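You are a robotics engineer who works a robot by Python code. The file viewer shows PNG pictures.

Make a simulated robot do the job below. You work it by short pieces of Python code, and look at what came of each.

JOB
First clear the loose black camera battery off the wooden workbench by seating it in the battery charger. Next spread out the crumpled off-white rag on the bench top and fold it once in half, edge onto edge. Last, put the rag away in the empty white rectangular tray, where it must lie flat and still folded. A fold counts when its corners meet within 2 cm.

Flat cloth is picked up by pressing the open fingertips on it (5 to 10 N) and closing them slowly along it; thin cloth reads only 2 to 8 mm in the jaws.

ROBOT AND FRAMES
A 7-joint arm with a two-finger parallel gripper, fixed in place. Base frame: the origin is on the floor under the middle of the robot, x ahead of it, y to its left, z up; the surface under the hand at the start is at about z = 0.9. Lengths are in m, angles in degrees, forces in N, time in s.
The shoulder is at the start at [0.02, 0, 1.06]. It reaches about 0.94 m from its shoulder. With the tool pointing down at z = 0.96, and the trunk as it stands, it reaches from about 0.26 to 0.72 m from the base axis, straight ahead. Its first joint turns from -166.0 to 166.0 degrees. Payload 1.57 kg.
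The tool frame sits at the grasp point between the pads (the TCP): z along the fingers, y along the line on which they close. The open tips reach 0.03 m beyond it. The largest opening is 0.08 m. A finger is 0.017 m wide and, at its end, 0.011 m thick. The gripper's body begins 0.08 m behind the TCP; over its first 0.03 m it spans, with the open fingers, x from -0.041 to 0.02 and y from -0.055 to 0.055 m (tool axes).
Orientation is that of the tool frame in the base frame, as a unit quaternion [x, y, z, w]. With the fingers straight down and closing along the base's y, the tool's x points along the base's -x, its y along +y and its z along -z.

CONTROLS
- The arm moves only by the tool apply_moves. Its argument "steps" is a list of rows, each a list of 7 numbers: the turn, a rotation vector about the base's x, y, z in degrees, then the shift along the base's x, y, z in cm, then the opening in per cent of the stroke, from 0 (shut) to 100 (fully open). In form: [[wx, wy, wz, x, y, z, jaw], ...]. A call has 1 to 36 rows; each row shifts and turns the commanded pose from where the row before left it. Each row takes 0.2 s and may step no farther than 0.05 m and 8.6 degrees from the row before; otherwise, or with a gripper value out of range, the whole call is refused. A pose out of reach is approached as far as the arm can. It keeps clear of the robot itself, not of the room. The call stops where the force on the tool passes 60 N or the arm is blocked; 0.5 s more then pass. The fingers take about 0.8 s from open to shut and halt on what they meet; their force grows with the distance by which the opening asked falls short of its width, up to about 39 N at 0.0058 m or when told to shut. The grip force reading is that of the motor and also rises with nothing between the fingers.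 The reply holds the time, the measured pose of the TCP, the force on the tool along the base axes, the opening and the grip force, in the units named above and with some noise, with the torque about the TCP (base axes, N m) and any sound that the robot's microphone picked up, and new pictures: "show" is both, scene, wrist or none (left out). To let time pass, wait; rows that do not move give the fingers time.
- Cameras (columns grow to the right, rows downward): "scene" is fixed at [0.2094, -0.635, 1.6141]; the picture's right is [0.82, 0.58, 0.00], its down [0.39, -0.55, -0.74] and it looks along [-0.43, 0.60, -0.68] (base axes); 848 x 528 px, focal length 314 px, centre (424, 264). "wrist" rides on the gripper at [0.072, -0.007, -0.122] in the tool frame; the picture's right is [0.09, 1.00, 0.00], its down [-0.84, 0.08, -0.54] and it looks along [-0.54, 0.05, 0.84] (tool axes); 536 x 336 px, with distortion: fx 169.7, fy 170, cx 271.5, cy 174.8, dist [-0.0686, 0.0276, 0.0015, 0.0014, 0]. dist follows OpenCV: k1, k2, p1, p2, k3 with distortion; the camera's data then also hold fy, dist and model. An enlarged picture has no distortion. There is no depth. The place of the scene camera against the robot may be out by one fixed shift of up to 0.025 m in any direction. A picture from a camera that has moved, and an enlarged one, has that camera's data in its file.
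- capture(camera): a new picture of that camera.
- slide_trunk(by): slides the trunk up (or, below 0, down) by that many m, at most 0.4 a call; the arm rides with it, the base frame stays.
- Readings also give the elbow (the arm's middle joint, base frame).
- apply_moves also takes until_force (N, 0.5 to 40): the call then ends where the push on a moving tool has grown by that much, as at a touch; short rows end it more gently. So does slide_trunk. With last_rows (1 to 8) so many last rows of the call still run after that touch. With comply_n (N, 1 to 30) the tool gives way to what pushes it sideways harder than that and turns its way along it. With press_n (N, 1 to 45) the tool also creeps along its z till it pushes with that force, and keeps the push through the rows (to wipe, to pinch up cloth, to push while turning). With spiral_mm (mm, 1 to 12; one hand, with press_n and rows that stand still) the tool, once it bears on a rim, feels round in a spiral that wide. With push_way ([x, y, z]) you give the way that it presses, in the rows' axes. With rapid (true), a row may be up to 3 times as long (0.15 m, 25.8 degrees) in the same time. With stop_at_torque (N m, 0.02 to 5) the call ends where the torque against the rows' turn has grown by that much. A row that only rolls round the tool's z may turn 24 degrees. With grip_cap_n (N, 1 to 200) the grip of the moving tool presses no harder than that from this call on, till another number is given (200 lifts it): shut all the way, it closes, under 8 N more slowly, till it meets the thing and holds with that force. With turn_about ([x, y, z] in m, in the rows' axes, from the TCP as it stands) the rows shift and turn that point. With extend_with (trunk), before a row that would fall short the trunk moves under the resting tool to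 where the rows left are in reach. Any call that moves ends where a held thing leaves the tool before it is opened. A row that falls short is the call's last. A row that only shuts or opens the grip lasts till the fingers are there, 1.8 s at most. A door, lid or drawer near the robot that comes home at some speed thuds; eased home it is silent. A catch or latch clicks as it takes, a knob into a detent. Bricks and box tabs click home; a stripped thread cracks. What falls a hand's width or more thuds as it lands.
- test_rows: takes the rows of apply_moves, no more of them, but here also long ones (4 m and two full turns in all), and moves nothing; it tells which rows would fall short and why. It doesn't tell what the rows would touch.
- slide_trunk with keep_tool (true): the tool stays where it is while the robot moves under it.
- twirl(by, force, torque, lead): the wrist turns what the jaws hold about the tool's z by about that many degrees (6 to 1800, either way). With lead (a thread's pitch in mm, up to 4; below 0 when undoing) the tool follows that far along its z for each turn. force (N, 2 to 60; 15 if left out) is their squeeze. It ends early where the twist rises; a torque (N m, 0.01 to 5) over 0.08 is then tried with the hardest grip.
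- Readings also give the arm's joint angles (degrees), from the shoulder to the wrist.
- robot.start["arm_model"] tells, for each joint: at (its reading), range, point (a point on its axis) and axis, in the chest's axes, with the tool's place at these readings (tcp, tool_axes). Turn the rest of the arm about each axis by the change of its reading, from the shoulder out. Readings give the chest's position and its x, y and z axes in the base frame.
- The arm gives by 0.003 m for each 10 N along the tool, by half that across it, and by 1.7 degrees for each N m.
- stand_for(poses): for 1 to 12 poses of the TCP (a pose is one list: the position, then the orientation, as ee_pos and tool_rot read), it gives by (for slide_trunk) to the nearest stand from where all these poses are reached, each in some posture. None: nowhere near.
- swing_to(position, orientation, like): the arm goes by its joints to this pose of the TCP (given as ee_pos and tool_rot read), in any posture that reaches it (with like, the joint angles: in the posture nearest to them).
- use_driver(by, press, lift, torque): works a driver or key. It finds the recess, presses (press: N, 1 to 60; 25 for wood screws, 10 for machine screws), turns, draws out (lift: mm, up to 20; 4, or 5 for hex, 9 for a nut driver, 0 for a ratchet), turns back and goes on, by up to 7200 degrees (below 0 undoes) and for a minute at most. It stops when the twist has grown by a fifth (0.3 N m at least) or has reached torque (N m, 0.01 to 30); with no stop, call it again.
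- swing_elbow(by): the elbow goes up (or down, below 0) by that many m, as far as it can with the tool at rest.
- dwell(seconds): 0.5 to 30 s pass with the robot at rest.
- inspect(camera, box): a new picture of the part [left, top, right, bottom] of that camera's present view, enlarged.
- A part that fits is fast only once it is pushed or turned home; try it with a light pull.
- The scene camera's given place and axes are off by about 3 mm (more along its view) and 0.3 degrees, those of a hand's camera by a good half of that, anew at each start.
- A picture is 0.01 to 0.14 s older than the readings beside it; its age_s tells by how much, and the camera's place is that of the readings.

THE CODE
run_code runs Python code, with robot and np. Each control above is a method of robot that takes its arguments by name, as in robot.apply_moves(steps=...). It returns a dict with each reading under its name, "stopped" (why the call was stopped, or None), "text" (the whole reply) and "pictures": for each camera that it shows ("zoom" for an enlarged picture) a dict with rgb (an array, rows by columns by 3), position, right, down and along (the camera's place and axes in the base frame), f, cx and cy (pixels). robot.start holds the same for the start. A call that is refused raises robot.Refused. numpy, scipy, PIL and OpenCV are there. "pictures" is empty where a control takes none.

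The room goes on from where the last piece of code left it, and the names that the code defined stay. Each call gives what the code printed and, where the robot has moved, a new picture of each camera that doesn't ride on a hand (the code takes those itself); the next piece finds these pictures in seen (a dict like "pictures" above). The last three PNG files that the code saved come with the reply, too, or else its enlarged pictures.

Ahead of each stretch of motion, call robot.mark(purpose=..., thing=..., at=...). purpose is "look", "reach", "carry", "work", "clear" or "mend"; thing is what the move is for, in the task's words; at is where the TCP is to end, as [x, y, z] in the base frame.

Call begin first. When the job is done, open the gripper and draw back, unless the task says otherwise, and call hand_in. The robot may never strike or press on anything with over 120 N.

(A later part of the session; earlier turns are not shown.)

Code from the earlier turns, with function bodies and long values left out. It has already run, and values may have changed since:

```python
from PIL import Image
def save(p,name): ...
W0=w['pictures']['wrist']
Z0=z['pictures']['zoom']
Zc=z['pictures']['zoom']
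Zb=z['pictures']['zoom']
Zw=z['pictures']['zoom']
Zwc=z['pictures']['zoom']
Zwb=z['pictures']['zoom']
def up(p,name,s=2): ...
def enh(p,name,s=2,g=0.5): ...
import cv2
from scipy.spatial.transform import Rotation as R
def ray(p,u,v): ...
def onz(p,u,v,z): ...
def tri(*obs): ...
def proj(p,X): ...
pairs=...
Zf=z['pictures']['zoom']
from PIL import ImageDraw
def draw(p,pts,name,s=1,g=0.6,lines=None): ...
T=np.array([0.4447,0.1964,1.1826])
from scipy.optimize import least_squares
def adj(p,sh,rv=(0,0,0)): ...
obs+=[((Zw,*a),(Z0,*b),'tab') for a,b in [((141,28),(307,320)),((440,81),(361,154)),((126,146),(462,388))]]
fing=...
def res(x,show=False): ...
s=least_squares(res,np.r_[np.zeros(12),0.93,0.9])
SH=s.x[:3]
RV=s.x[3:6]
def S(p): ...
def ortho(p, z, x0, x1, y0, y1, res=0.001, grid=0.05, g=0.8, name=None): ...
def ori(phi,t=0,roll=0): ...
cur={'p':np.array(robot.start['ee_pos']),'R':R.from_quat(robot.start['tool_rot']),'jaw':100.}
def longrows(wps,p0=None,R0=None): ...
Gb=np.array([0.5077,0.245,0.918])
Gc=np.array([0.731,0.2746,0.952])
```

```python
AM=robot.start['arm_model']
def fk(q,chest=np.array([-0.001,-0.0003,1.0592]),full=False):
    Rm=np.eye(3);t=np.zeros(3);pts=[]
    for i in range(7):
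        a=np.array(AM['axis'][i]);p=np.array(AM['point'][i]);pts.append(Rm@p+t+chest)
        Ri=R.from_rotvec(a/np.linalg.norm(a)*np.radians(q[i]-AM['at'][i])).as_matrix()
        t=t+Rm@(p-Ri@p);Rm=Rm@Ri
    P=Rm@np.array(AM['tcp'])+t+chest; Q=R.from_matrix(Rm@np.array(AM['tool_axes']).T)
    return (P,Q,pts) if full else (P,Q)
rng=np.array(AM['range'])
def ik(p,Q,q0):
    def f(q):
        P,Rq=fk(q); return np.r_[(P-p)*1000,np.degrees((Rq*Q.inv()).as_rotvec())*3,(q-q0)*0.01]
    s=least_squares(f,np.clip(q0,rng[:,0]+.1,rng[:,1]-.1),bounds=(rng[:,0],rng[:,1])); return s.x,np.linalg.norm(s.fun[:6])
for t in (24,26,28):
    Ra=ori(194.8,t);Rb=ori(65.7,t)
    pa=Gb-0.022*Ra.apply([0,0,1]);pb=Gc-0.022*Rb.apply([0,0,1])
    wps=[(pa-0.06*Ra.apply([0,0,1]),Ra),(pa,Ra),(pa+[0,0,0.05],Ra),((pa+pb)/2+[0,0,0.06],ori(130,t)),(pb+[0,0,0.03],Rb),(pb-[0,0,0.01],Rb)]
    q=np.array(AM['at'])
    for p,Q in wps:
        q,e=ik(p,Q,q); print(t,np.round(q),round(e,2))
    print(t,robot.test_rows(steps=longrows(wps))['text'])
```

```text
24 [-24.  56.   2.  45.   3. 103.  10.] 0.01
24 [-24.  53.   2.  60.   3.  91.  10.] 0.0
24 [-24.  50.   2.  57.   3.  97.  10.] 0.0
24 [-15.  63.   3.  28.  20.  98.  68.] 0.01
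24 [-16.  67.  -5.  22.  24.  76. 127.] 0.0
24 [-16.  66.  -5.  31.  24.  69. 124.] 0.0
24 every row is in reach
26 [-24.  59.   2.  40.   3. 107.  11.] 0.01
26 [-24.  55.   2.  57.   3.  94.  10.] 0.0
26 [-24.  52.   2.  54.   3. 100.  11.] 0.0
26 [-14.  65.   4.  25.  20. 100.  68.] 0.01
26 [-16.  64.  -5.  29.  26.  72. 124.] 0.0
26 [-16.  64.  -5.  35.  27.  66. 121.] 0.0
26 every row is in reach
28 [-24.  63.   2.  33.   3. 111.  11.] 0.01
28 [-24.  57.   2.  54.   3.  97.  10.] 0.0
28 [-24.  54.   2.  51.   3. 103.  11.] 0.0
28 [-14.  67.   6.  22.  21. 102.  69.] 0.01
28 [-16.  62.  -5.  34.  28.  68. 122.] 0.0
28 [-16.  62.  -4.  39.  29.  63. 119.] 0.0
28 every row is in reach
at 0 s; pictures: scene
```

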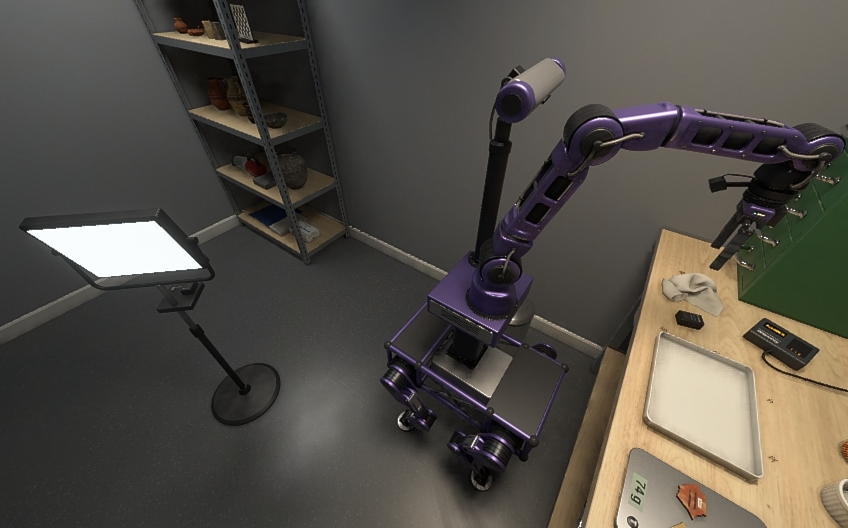

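```python
from scipy.interpolate import PchipInterpolator
from scipy.spatial.transform import Slerp
def upd(r):
    cur['p']=np.array(r['ee_pos']);cur['R']=R.from_quat(r['tool_rot']);cur['last']=r
def brief(r):
    print('t',r['clock'],'p',r['ee_pos'],'F',r['contact_force'],'T',r['torque'],'open',r['opening'],'grip',r['finger_force'],'q',r['joint angles'],'STOP',r['stopped'])
    for l in r['text'].split('\n'):
        if not any(l.startswith(k) for k in('clock','ee_pos','tool_rot','contact_force','torque:','opening','finger_force','joint angles','elbow','trunk travel','chest')): print('   ',l)
def plan(wps,jaw=None,v=0.035,w=7.0,n=None,ease=True,smooth=True):
    P=[cur['p']]+[np.array(a[0],float) for a in wps]; Q=[cur['R']]+[a[1] for a in wps]
    c=[0]
    for i in range(1,len(P)):
        c.append(c[-1]+max(np.linalg.norm(P[i]-P[i-1])/v,np.degrees((Q[i]*Q[i-1].inv()).magnitude())/w,1e-3))
    c=np.array(c); N=n or max(1,int(np.ceil(c[-1]*(1.25 if ease else 1))))
    sl=Slerp(c,R.concatenate(Q))
    f=PchipInterpolator(c,np.array(P)) if (smooth and len(P)>2) else (lambda s: np.array([[np.interp(x,c,np.array(P)[:,k]) for k in range(3)] for x in s]))
    while True:
        u=(np.arange(N)+0.5)/N; sp=np.minimum(1,np.minimum(u,1-u)/0.2+0.15) if ease else np.ones(N)
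        s_=np.clip(np.r_[0,np.cumsum(sp)]/sp.sum()*c[-1],0,c[-1])
        ps=f(s_);qs=sl(s_)
        rows=[]
        j1=cur['jaw'] if jaw is None else jaw
        for i in range(N):
            j=cur['jaw']+(j1-cur['jaw'])*min(1,(i+1)/max(1,min(N,4)))
            rows.append([float(x) for x in np.r_[np.degrees((qs[i+1]*qs[i].inv()).as_rotvec()),(ps[i+1]-ps[i])*100,j]])
        A=np.array(rows)
        if np.linalg.norm(A[:,:3],axis=1).max()<8.5 and np.linalg.norm(A[:,3:6],axis=1).max()<4.95: return rows
        N+=1
def run(rows,show='none',**kw):
    r=None
    for i in range(0,len(rows),36):
        r=robot.apply_moves(steps=rows[i:i+36],show=show,**kw) if show!='none' else robot.apply_moves(steps=rows[i:i+36],**kw)
        upd(r);cur['jaw']=rows[min(len(rows),i+36)-1][6];brief(r)
        if r['stopped']: break
    return r
def go(wps,jaw=None,v=0.035,w=7.0,n=None,ease=True,smooth=True,**kw):
    return run(plan(wps,jaw,v,w,n,ease,smooth),**kw)
def L(a): return [round(float(x),4) for x in a]
def cap(c='wrist'): return robot.capture(camera=c)['pictures'][c]
def zoom(c,box): return robot.inspect(camera=c,box=[int(b) for b in box])['pictures']['zoom']
def zoomat(c,X,half,pic=None):
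    p=pic or cap(c); 
    if c=='scene': p=S(p)
    u,v=proj(p,X)[0]; H,W_=p['rgb'].shape[:2]; hv=half*H/W_
    l=np.clip(u-half,0,W_-2*half);t=np.clip(v-hv,0,H-2*hv)
    z=zoom(c,[l,t,l+2*half,t+2*hv]); return S(z) if c=='scene' else z
TB=26
Ra=ori(194.8,TB); pa=Gb-0.022*Ra.apply([0,0,1])
robot.mark(purpose='reach',thing='black camera battery',at=L(pa))
r=go([(pa+[0,0,0.06],Ra)],jaw=72)
W1=cap(); up(W1,'w0.png')
W1b=zoomat('wrist',[0.5077,0.245,0.926],50,W1); enh(W1b,'z0.png')
W1r=zoomat('wrist',[0.51,0.39,0.91],120,W1); enh(W1r,'z1.png',2,0.9)
```

```text
t 2.1 p [0.5166, 0.2484, 0.9986] F [0.7, -0.1, 0.2] T [0.04, -0.01, -0.02] open 0.0579 grip 0.1 q [-23.9, 51.3, 1.6, 53.6, 3.5, 100.4, 10.4] STOP None
    joints allow a turn about the tool's z of: [180.0, -200.0]
at 2 s; pictures: scene, w0.png, z0.png, z1.png
```

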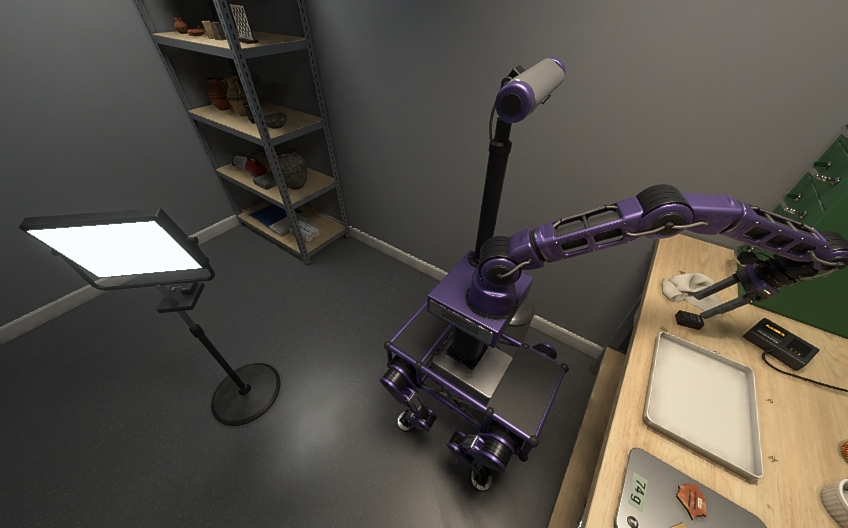

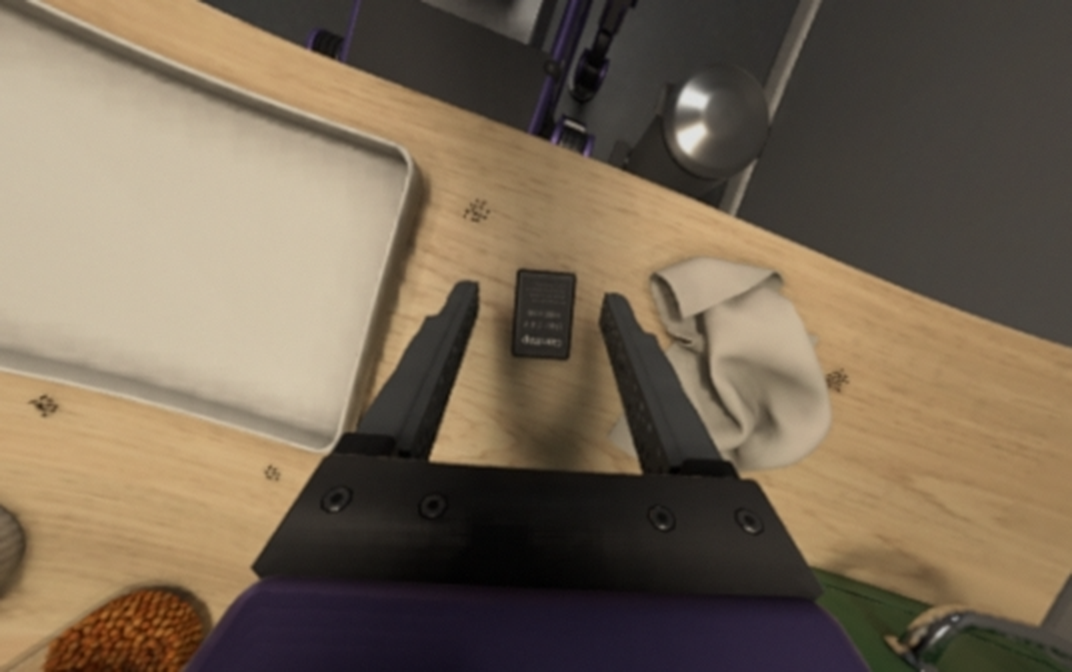

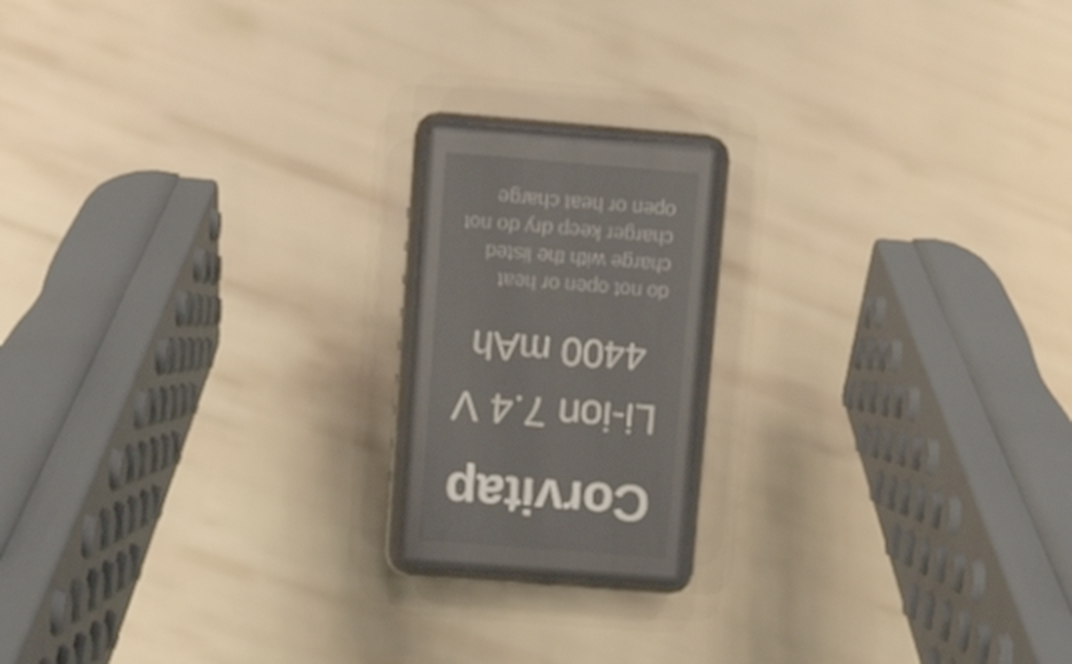

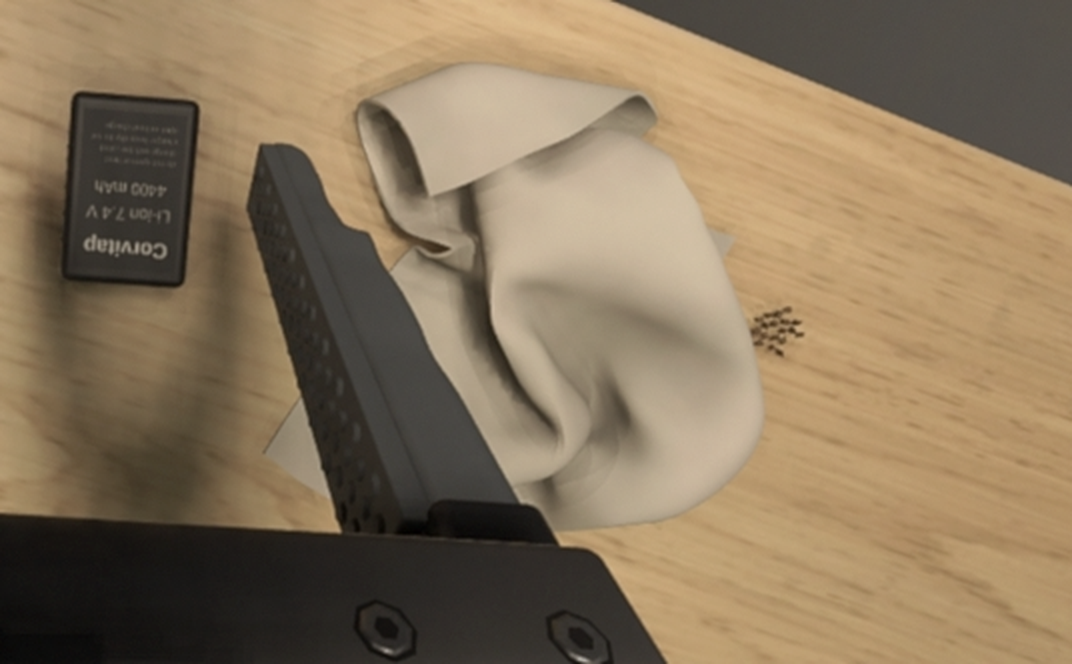

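```python
cs=[(419,110),(730,136),(690,593),(390,574)]
for zz in (0.921,0.924,0.927):
    P=np.array([onz(W1b,u/2,v/2,zz) for u,v in cs]); d=(P[2]+P[3]-P[0]-P[1])/2; e=(P[1]+P[2]-P[0]-P[3])/2
    print(zz,P.mean(0),np.linalg.norm(d),np.linalg.norm(e),np.degrees(np.arctan2(d[1],d[0])),np.degrees(np.arctan2(e[1],e[0]))-90)
# text features
print(tri((W1b,631/2,503/2),(Zwb,616/2,466/2),(S(Zb),517,250)))
print(tri((W1b,458/2,409/2),(Zwb,466/2,424/2),(S(Zb),489,302)))
print(tri((W1,477/2,211/2),(Zw,141,28),(S(Z0),307,320)))
print(tri((W1r,778/2,330/2),(Zw,440,81),(S(Z0),361,154)))
print(cur['last']['text'])
```

```text
0.921 [0.509  0.2475 0.921 ] 0.056720285184503554 0.037847961619447826 15.00983552607052 15.083625001684041
0.924 [0.5089 0.2473 0.924 ] 0.05594329497649665 0.03732949639178421 15.009835526070542 15.083625001683998
0.927 [0.5089 0.2472 0.927 ] 0.055166304768489674 0.03681103116412053 15.00983552607052 15.083625001683984
(array([0.5224, 0.2605, 0.926 ]), [array([-0.0003, -0.001 , -0.0001]), array([0.0003, 0.0012, 0.0003]), array([ 0.0001, -0.0002, -0.0002])])
(array([0.5179, 0.2374, 0.9266]), [array([-0.0008, -0.0005, -0.    ]), array([0.0004, 0.0008, 0.0003]), array([ 0.0004, -0.0003, -0.0002])])
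(array([0.457 , 0.1818, 0.9021]), [array([-0.0006, -0.0004,  0.0002]), array([0.0005, 0.0007, 0.0001]), array([ 0.    , -0.0003, -0.0003])])
(array([0.4793, 0.4755, 0.9034]), [array([-0.0008, -0.0008, -0.0007]), array([0.0008, 0.0009, 0.0008]), array([-0.    , -0.0001, -0.0001])])
clock: 2.1
ee_pos: [0.5166, 0.2484, 0.9986]
tool_rot: [-0.125, 0.967, -0.027, -0.222]
contact_force: [0.7, -0.1, 0.2]
torque: [0.04, -0.01, -0.02]
opening: 0.0579
finger_force: 0.1
joint angles: [-23.9, 51.3, 1.6, 53.6, 3.5, 100.4, 10.4]
elbow: [0.2989, 0.1243, 1.2575]
joints allow a turn about the tool's z of: [180.0, -200.0]
trunk travel left (down, up): [-0.075, 0.04]
chest position: [-0.0011, -0.0003, 1.0592]
chest axes: [[1.0, 0.0, 0.0001], [0.0, 1.0, 0.0001], [-0.0001, -0.0001, 1.0]]
at 2 s; pictures: none, as the robot has not moved
```

```python
Gb=np.array([0.5087,0.2468,0.9175]); Ra=ori(195.0,TB); pa=Gb-0.022*Ra.apply([0,0,1])
robot.mark(purpose='reach',thing='black camera battery',at=L(pa))
rows=plan([(pa,Ra)],v=0.02)
rows+=[[0,0,0,0,0,0,0]]
r=run(rows)
W2=cap(); W2b=zoomat('wrist',[0.5087,0.2468,0.925],70,W2); enh(W2b,'z0.png')
enh(zoomat('scene',Gb,40),'z1.png',1)
```

```text
t 3.9 p [0.5179, 0.2458, 0.9366] F [-1.1, -0.1, 2.4] T [-0.06, -0.07, -0.07] open 0.0377 grip 39.0 q [-24.1, 55.2, 1.5, 56.8, 2.9, 93.8, 9.7] STOP None
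    joints allow a turn about the tool's z of: [180.0, -200.0]
at 4 s; pictures: scene, z0.png, z1.png
```

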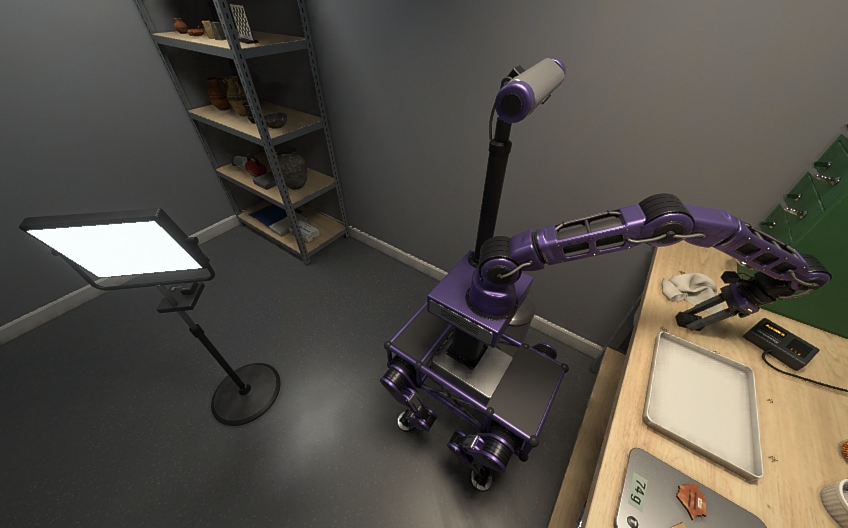

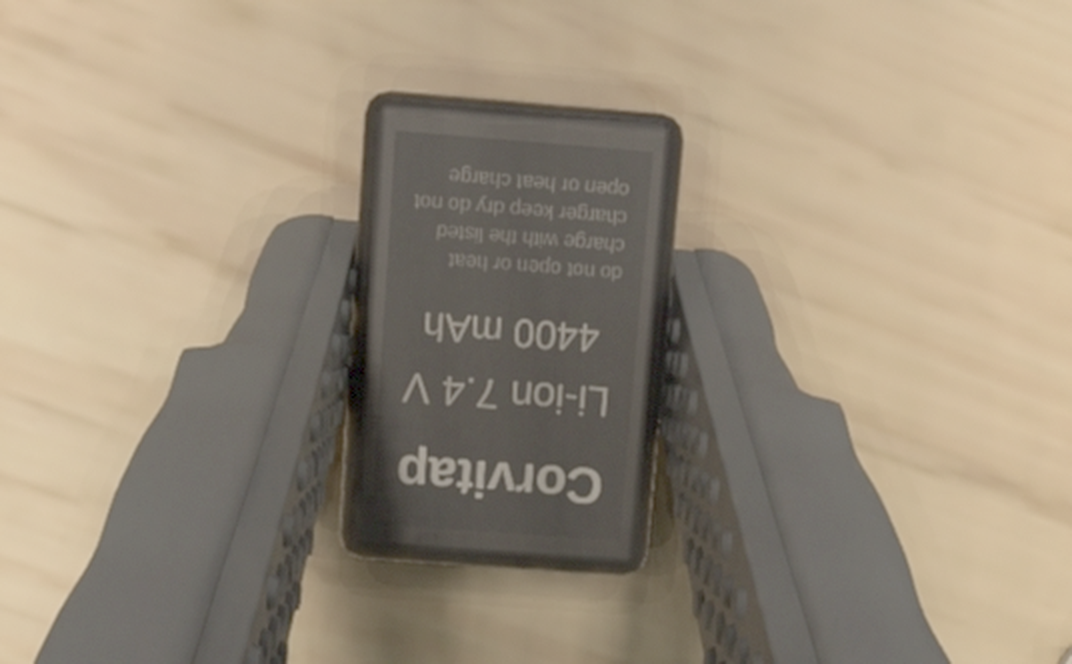

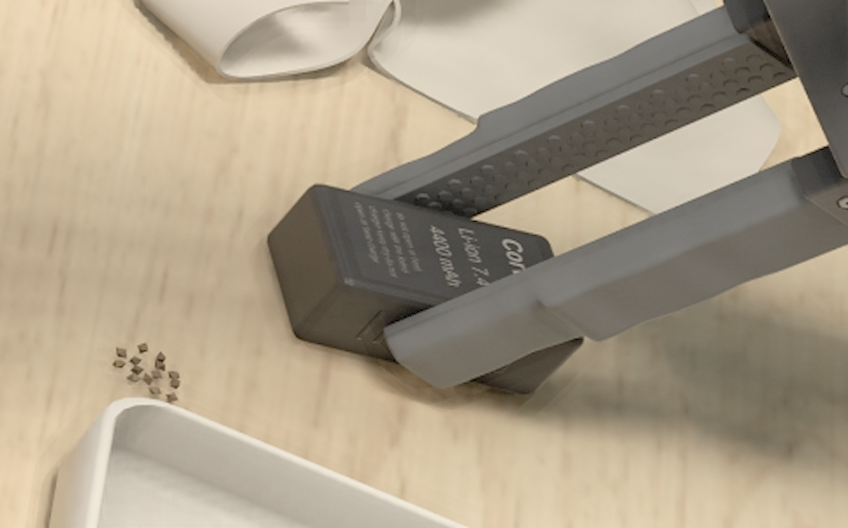

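```python
cs=[(368,90),(684,115),(645,575),(343,555)]
P=np.array([onz(W2b,u/2,v/2,0.9235) for u,v in cs]); d=(P[2]+P[3]-P[0]-P[1])/2; e=(P[1]+P[2]-P[0]-P[3])/2
print(P.mean(0),np.linalg.norm(d),np.linalg.norm(e),np.degrees(np.arctan2(d[1],d[0])),np.degrees(np.arctan2(e[1],e[0]))-90)
Bt=cur['R'].inv().apply(P.mean(0)-cur['p']); print(Bt)
print(np.degrees((cur['R']*Ra.inv()).as_rotvec()), pa, fk(cur['last']['joint angles'])[0])
print(cur['last']['text'])
Rg=cur['R']; yawg=np.degrees(np.arctan2(d[1],d[0]))
```

```text
[0.51   0.2432 0.9235] 0.05600383629811179 0.03762884823370381 15.89966094909943 15.777836923555782
[ 0.0017 -0.0004  0.0154]
[-0.3959  0.0583  0.1808] [0.518  0.2493 0.9373] [0.5175 0.2472 0.9354]
clock: 3.9
ee_pos: [0.5179, 0.2458, 0.9366]
tool_rot: [-0.128, 0.966, -0.033, -0.224]
contact_force: [-1.1, -0.1, 2.4]
torque: [-0.06, -0.07, -0.07]
opening: 0.0377
finger_force: 39.0
joint angles: [-24.1, 55.2, 1.5, 56.8, 2.9, 93.8, 9.7]
elbow: [0.305, 0.1282, 1.2356]
joints allow a turn about the tool's z of: [180.0, -200.0]
trunk travel left (down, up): [-0.075, 0.04]
chest position: [-0.001, -0.0003, 1.0592]
chest axes: [[1.0, 0.0, 0.0], [0.0, 1.0, 0.0], [0.0, 0.0, 1.0]]
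at 4 s; pictures: none, as the robot has not moved
```

```python
Rb=R.from_euler('z',(65.7+180)-yawg-360,degrees=True)*Rg
print(np.degrees((Rb*Rg.inv()).as_rotvec()))
bay=np.array([0.7315,0.2750,0.9365])
pb=bay+[0,0,0.0215]-Rb.apply(Bt); print(pb)
p0=cur['p'].copy()
def Rz(a,Q): return R.from_euler('z',a,degrees=True)*Q
tot=np.degrees((Rb*Rg.inv()).as_rotvec())[2]
wps=[(p0+[0.003,0,0.035],Rz(tot*0.03,Rg)),(p0*0.75+pb*0.25+[0,0,0.055],Rz(tot*0.4,Rg)),(p0*0.35+pb*0.65+[0,0,0.045],Rz(tot*0.8,Rg)),(pb+[0,0,0.022],Rb)]
rows=plan(wps,v=0.03,w=7.5); print(len(rows),robot.test_rows(steps=rows)['text'])
robot.mark(purpose='carry',thing='black camera battery',at=L(pb))
r=run(rows)
W3=cap(); up(W3,'w0.png'); W3b=zoomat('wrist',bay+[-0.02,0.01,0],95,W3); enh(W3b,'z0.png')
S3=zoomat('scene',bay,50); enh(S3,'z1.png',2)
```

```text
[  -0.        0.     -130.1997]
[0.7284 0.2673 0.9711]
23 every row is in reach
t 7.1 p [0.6006, 0.2577, 1.0041] F [-0.4, 0.5, -0.1] T [-0.01, 0.01, 0.02] open 0.0001 grip 27.3 q [-17.2, 52.6, -4.4, 50.5, 28.1, 86.2, 68.3] STOP stopped in row 15: the held thing left the tool; the commanded pose is now the measured one
    joints allow a turn about the tool's z of: [110.0, -260.0]
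    stopped in row 15: the held thing left the tool; the commanded pose is now the measured one
at 7 s; pictures: scene, w0.png, z0.png, z1.png
```

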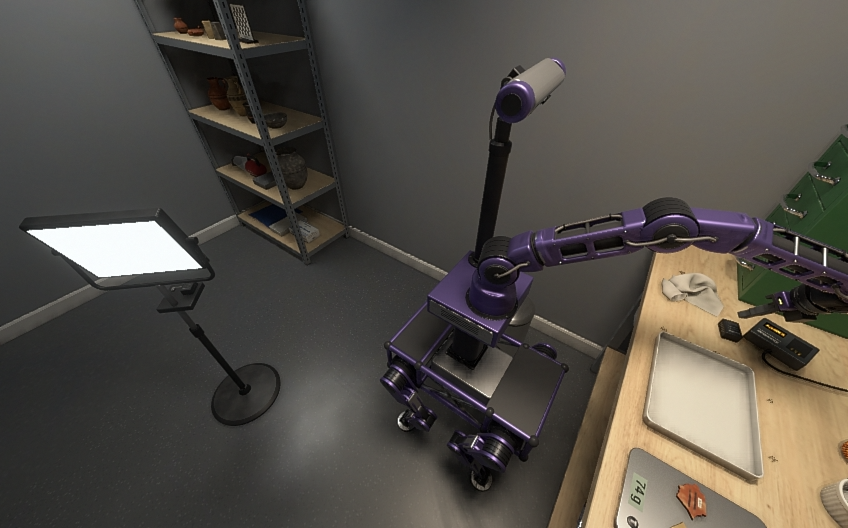

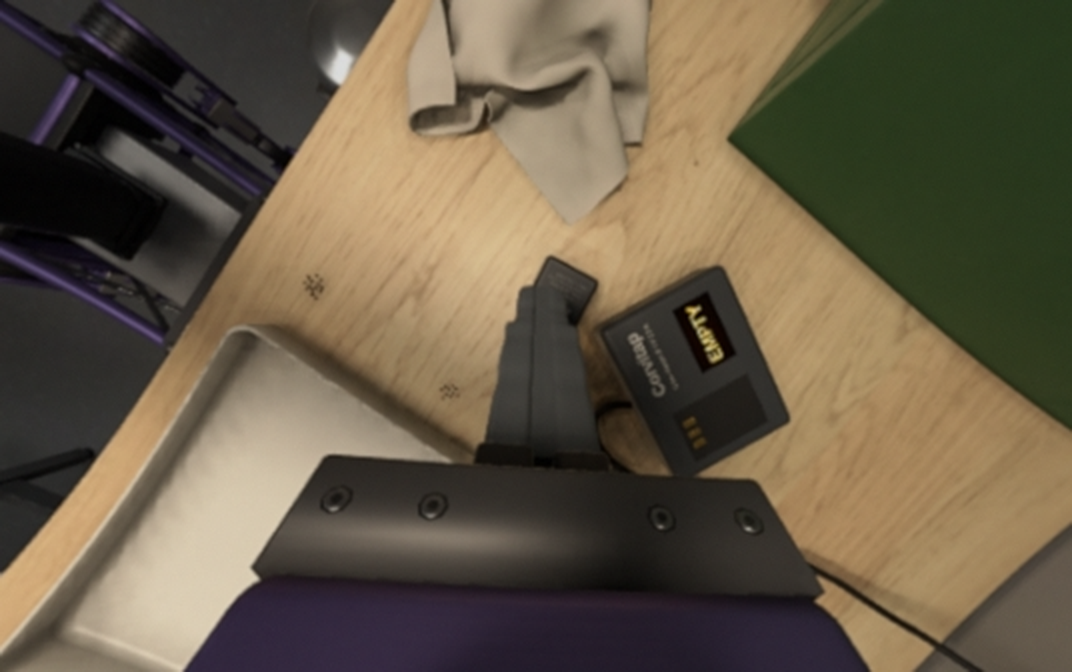

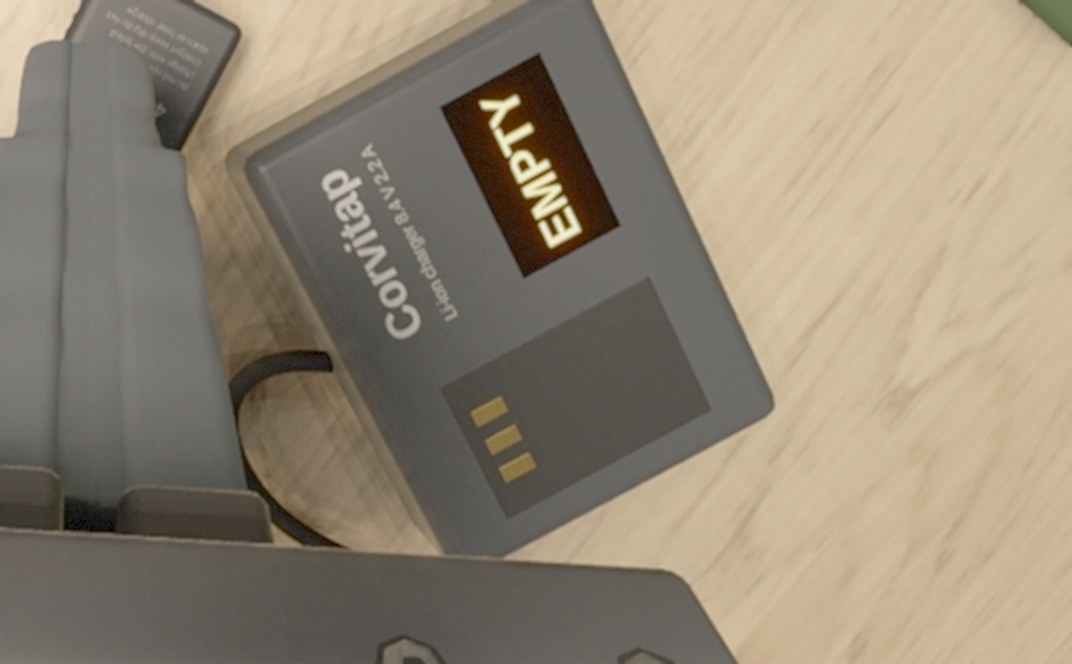

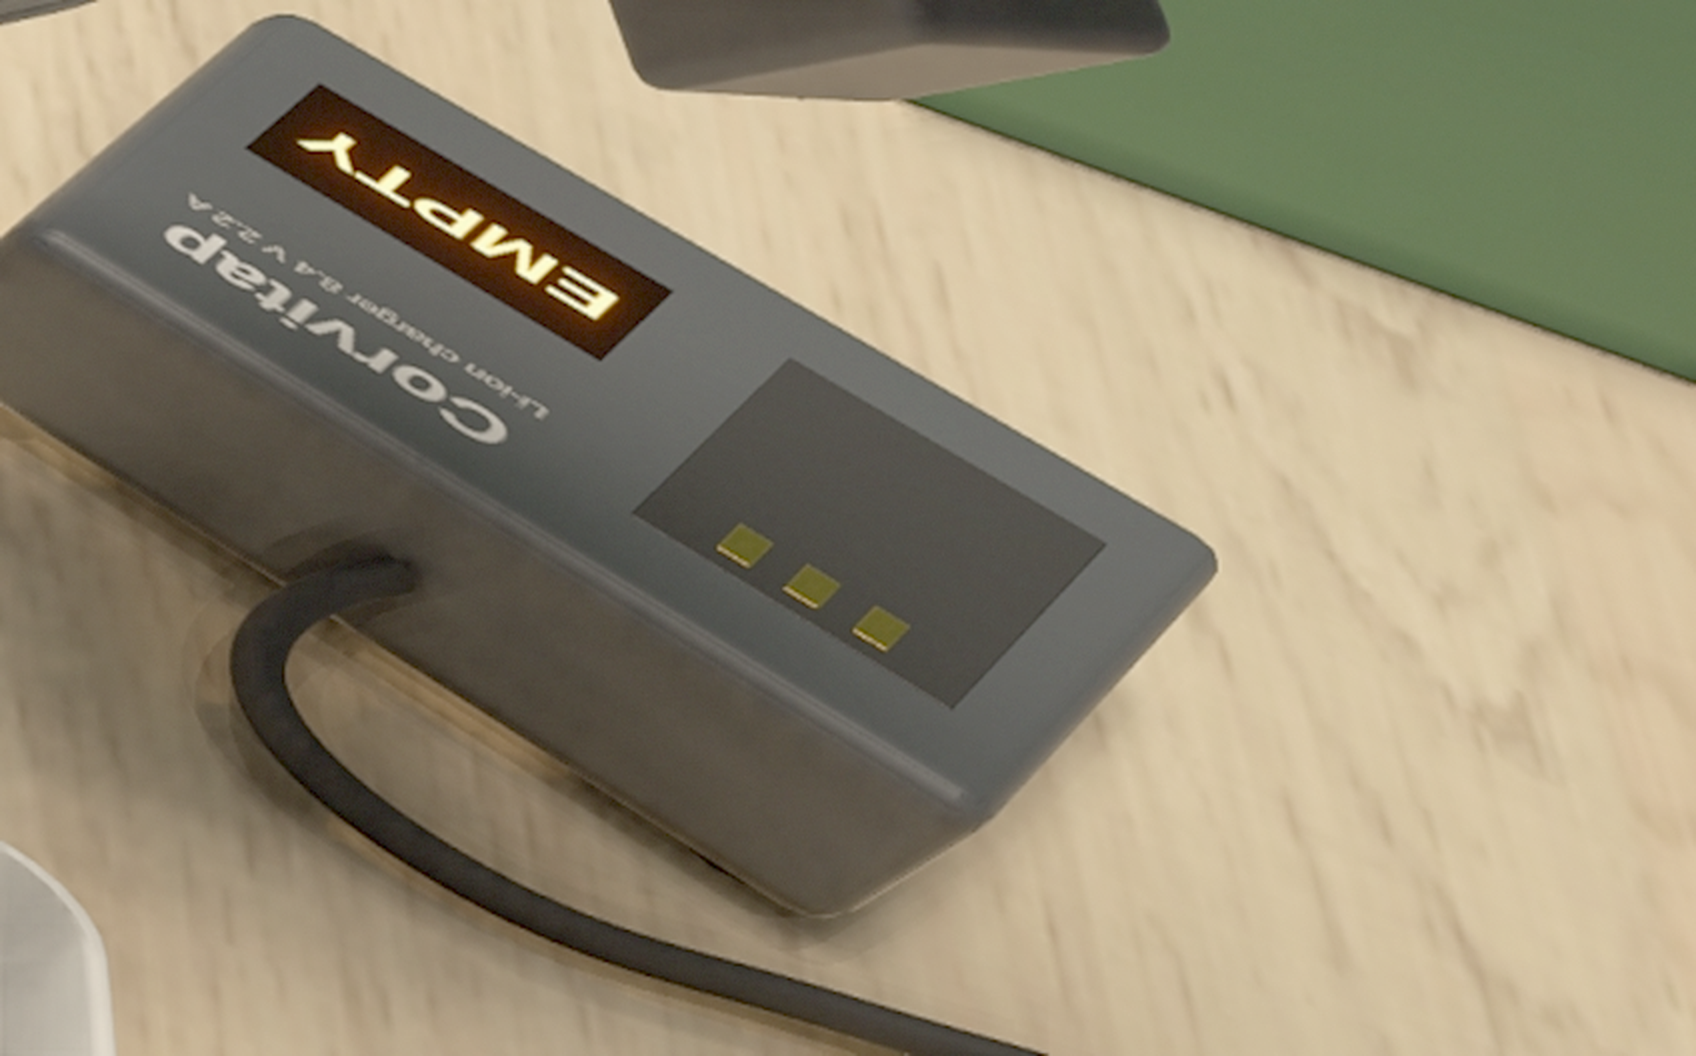

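```python
print(cur['last']['text'])
S4=zoomat('scene',[0.6,0.255,0.915],30); enh(S4,'z0.png',2)
W3c=zoomat('wrist',[0.6,0.265,0.92],45,W3); enh(W3c,'z1.png')
W3r=zoom('wrist',[185,0,345,120]); enh(W3r,'z2.png',2,0.9)
for k,(a,b) in {'A':((441,387),(632,512)),'B':((506,517),(952,708)),'C':((711,409),(1106,544)),'D':((649,278),(791,358))}.items():
    c=pairs['bay'+k][0]
    print(k,tri((W3b,a[0]/2,a[1]/2),(S3,b[0]/2,b[1]/2),(Zwc,c[0]/2,c[1]/2)), tri((W3b,a[0]/2,a[1]/2),(Zwc,c[0]/2,c[1]/2))[0])
```

```text
clock: 7.1
ee_pos: [0.6006, 0.2577, 1.0041]
tool_rot: [0.475, 0.851, 0.108, -0.198]
contact_force: [-0.4, 0.5, -0.1]
torque: [-0.01, 0.01, 0.02]
opening: 0.0001
finger_force: 27.3
joint angles: [-17.2, 52.6, -4.4, 50.5, 28.1, 86.2, 68.3]
elbow: [0.3167, 0.0878, 1.248]
joints allow a turn about the tool's z of: [110.0, -260.0]
trunk travel left (down, up): [-0.075, 0.04]
chest position: [-0.001, -0.0004, 1.0592]
chest axes: [[1.0, 0.0, 0.0], [0.0, 1.0, 0.0001], [0.0, -0.0001, 1.0]]
stopped in row 15: the held thing left the tool; the commanded pose is now the measured one
A (array([0.7039, 0.2605, 0.9356]), [array([ 0.0006, -0.0024,  0.0003]), array([-0.0001, -0.0002, -0.0004]), array([-0.0005,  0.0027,  0.0001])]) [0.7076 0.2608 0.93  ]
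B (array([0.7382, 0.2449, 0.9353]), [array([ 0.0006, -0.002 ,  0.0006]), array([-0.0002, -0.0003, -0.0005]), array([-0.0004,  0.0023, -0.0001])]) [0.7442 0.245  0.9277]
C (array([0.7618, 0.2958, 0.9348]), [array([ 0.0006, -0.0021,  0.0001]), array([-0.    , -0.0001, -0.0002]), array([-0.0006,  0.0023,  0.0001])]) [0.7681 0.2972 0.9279]
D (array([0.7273, 0.311 , 0.9353]), [array([ 0.0005, -0.0021, -0.0002]), array([-0.0001, -0.0001, -0.0002]), array([-0.0004,  0.0022,  0.0003])]) [0.7287 0.3115 0.9334]
at 7 s; pictures: z0.png, z1.png, z2.png
```

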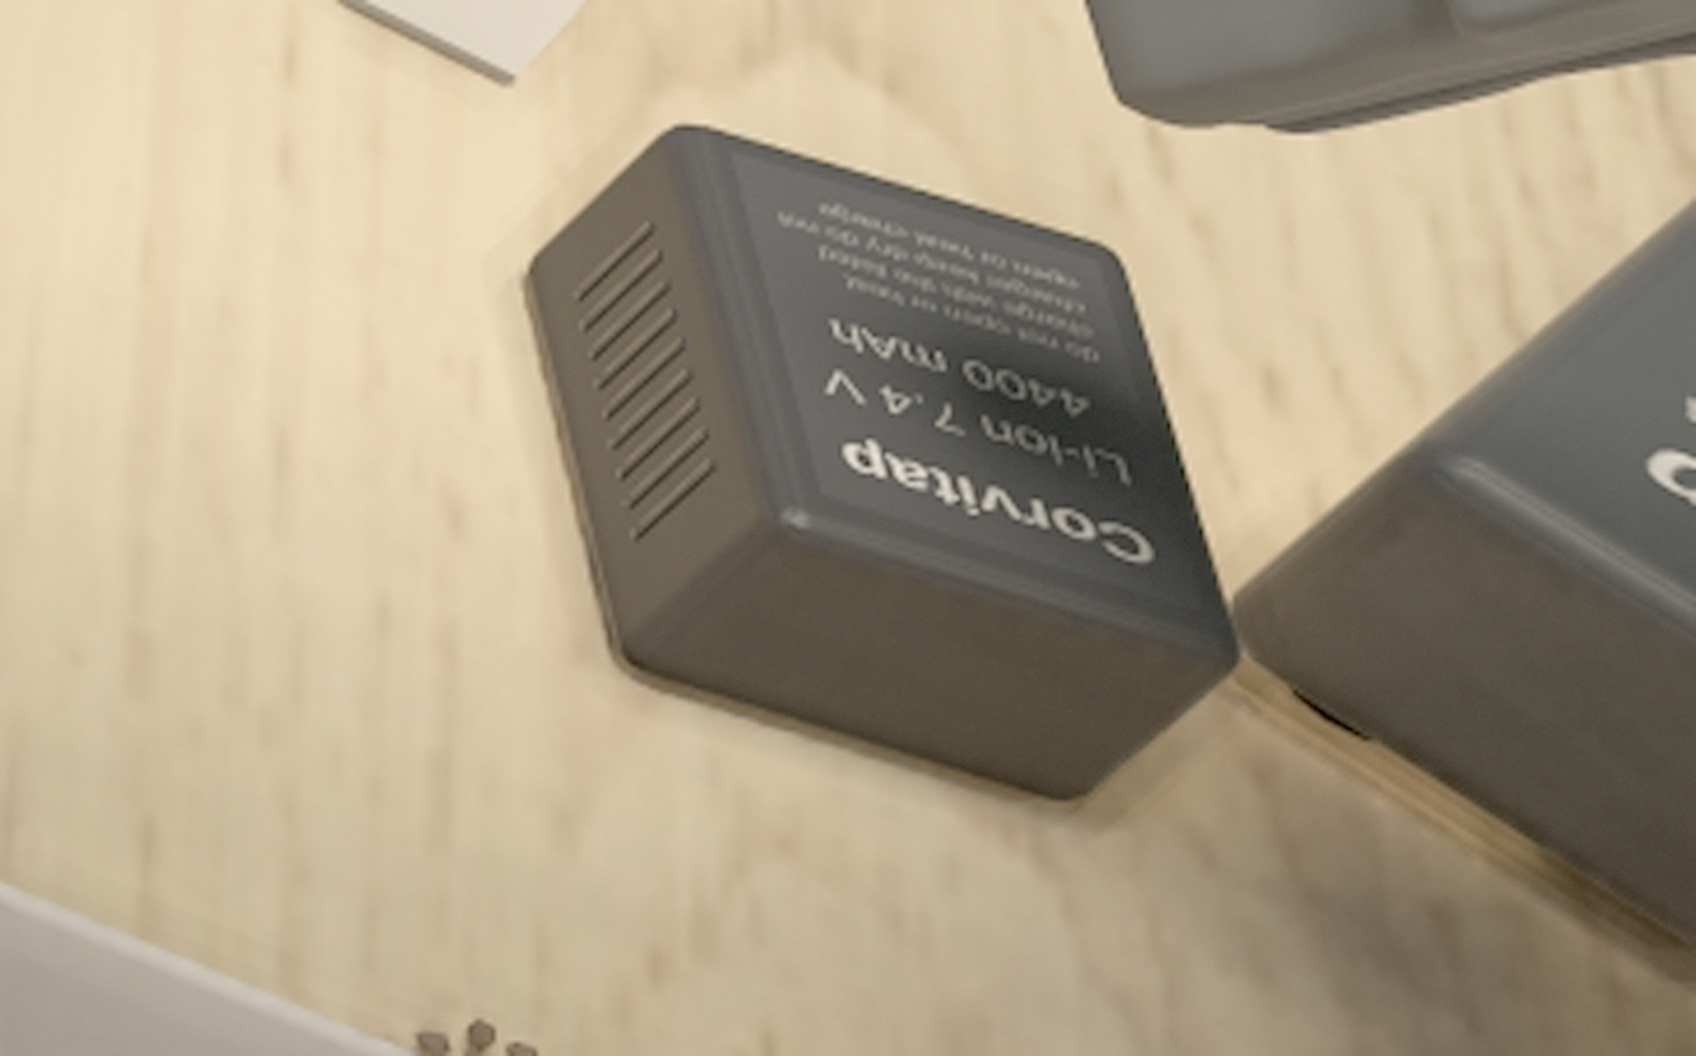

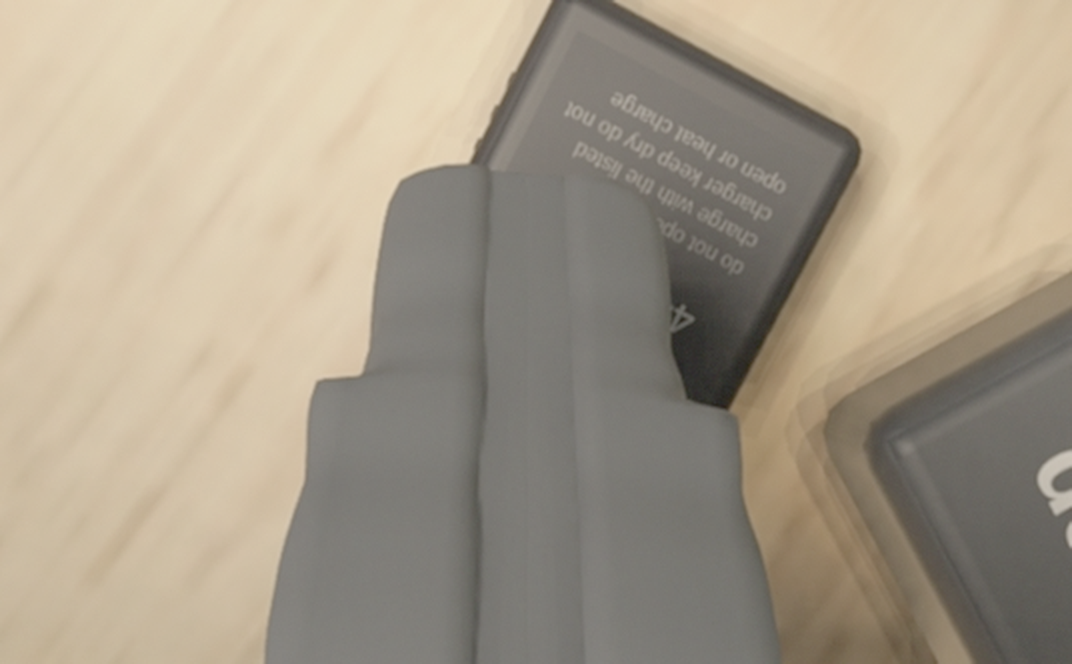

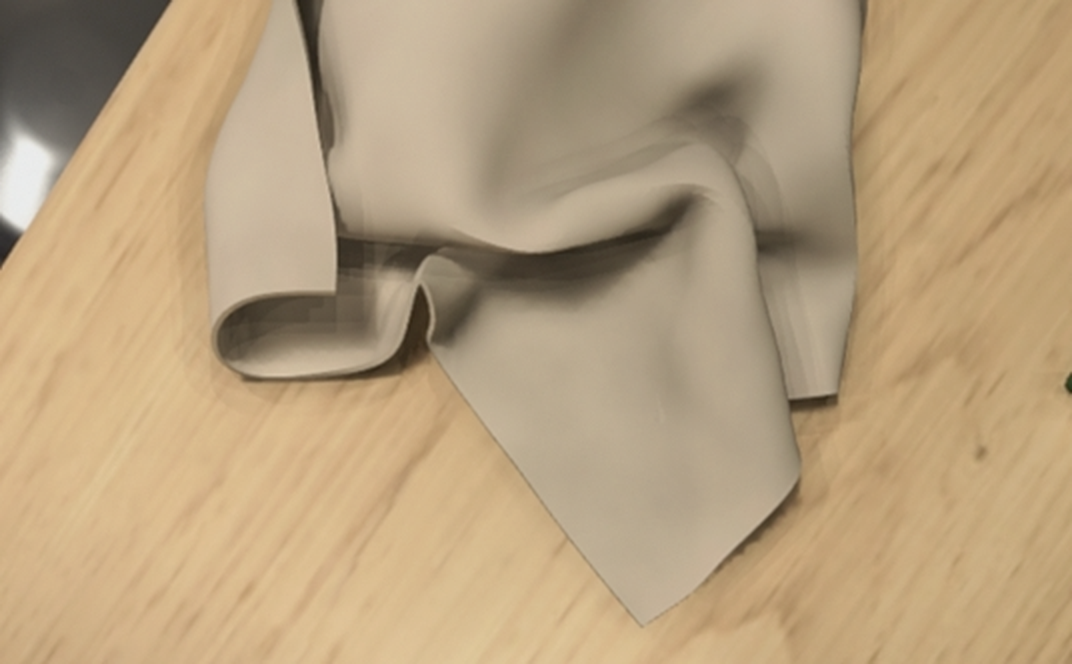

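```python
P=np.array([onz(S4,u/2,v/2,0.9225) for u,v in [(672,118),(1122,243),(1246,668),(778,530)]]);print(P)
d=(P[2]+P[3]-P[0]-P[1])/2; e=(P[1]+P[2]-P[0]-P[3])/2
print(P.mean(0),np.linalg.norm(d),np.linalg.norm(e),np.degrees(np.arctan2(d[1],d[0])),np.degrees(np.arctan2(e[1],e[0]))-90)
P2=np.array([onz(W3c,u/2,v/2,0.9225) for u,v in [(570,-18),(868,140),(728,408)]]);print(P2)
d=P2[2]-P2[1];print(np.degrees(np.arctan2(d[1],d[0])))
print('charger corner',onz(W3c,868/2,430/2,0.934),onz(S4,1232/2,615/2,0.906))
print(tri((W3c,612/2,98/2),(S4,820/2,208/2)),tri((W3c,785/2,188/2),(S4,1080/2,280/2)))
ortho(W3,0.924,0.5,0.82,0.15,0.42,0.0004,0.02,0.6,'z0.png')
```

```text
[[0.581  0.2976 0.9225]
 [0.6176 0.3047 0.9225]
 [0.626  0.2495 0.9225]
 [0.5896 0.2429 0.9225]]
[0.6035 0.2737 0.9225] 0.05557690111669141 0.037174085070473185 -81.180170408316 -79.36710810365113
[[0.5788 0.2975 0.9225]
 [0.6151 0.3037 0.9225]
 [0.6205 0.2711 0.9225]]
-80.53304503473778
charger corner [0.6323 0.2776 0.934 ] [0.6348 0.277  0.906 ]
(array([0.5908, 0.2896, 0.9251]), [array([ 0.001 , -0.0004, -0.0001]), array([-0.001 ,  0.0004,  0.0001])]) (array([0.6116, 0.2933, 0.9253]), [array([ 0.0009, -0.0004,  0.    ]), array([-0.0009,  0.0004, -0.    ])])
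at 7 s; pictures: z0.png
```

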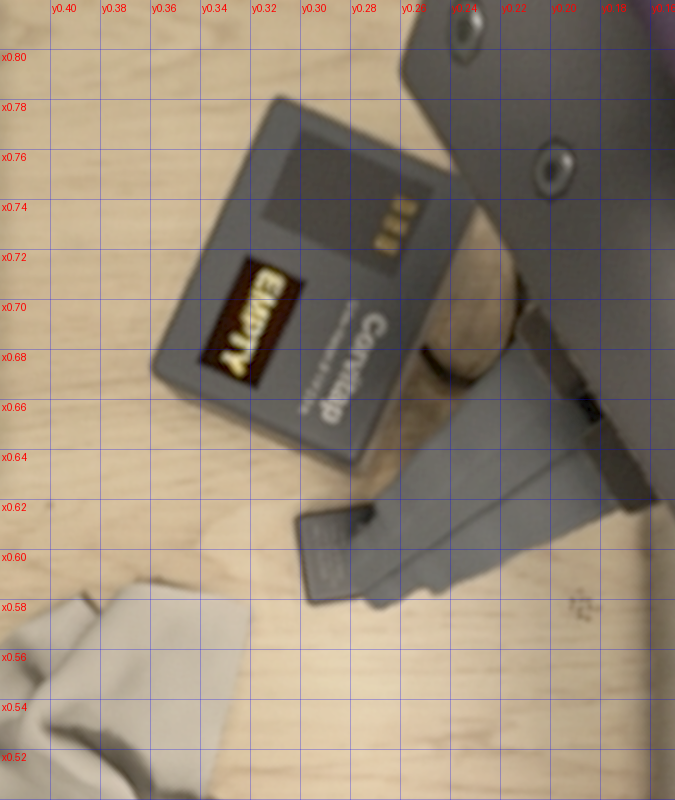

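```python
Cb=np.array([0.6018,0.2730,0.9245]); yawb=-80.3
Ra=ori(yawb+270,-TB); zt=Ra.apply([0,0,1])
tip=np.r_[Cb[:2]+0.008*zt[:2],0.9075]; pa=tip-0.03*zt; print(pa)
Rb=ori(155.7,-TB); ztb=Rb.apply([0,0,1]); pb=np.array([0.7325,0.2775,0.9075+0.034])+np.r_[0.008*ztb[:2],0]-0.03*ztb
print(robot.test_rows(steps=longrows([(pa+[0,0,0.04],Ra),(pa,Ra),(pa+[0,0,0.06],Ra),(pb+[0,0,0.025],Rb),(pb-[0,0,0.01],Rb)]))['text'])
robot.mark(purpose='mend',thing='black camera battery',at=L(pa))
r=go([(pa+[0,0,0.042],Ra)],jaw=92,w=7.5)
W4=cap(); up(W4,'w0.png'); W4b=zoomat('wrist',Cb+[0.02,0,0],75,W4); enh(W4b,'z0.png')
S5=zoomat('scene',Cb+[0,0,0.01],40); enh(S5,'z1.png',1)
```

```text
[0.5923 0.2714 0.9345]
every row is in reach
t 10.3 p [0.5928, 0.2694, 0.9759] F [-0.1, 0.3, 0.5] T [0.02, 0.0, 0.04] open 0.0734 grip 0.1 q [-33.8, 33.3, -7.8, 90.5, -7.3, 31.9, 23.7] STOP None
    joints allow a turn about the tool's z of: [190.0, -230.0]
at 10 s; pictures: scene, w0.png, z0.png, z1.png
```

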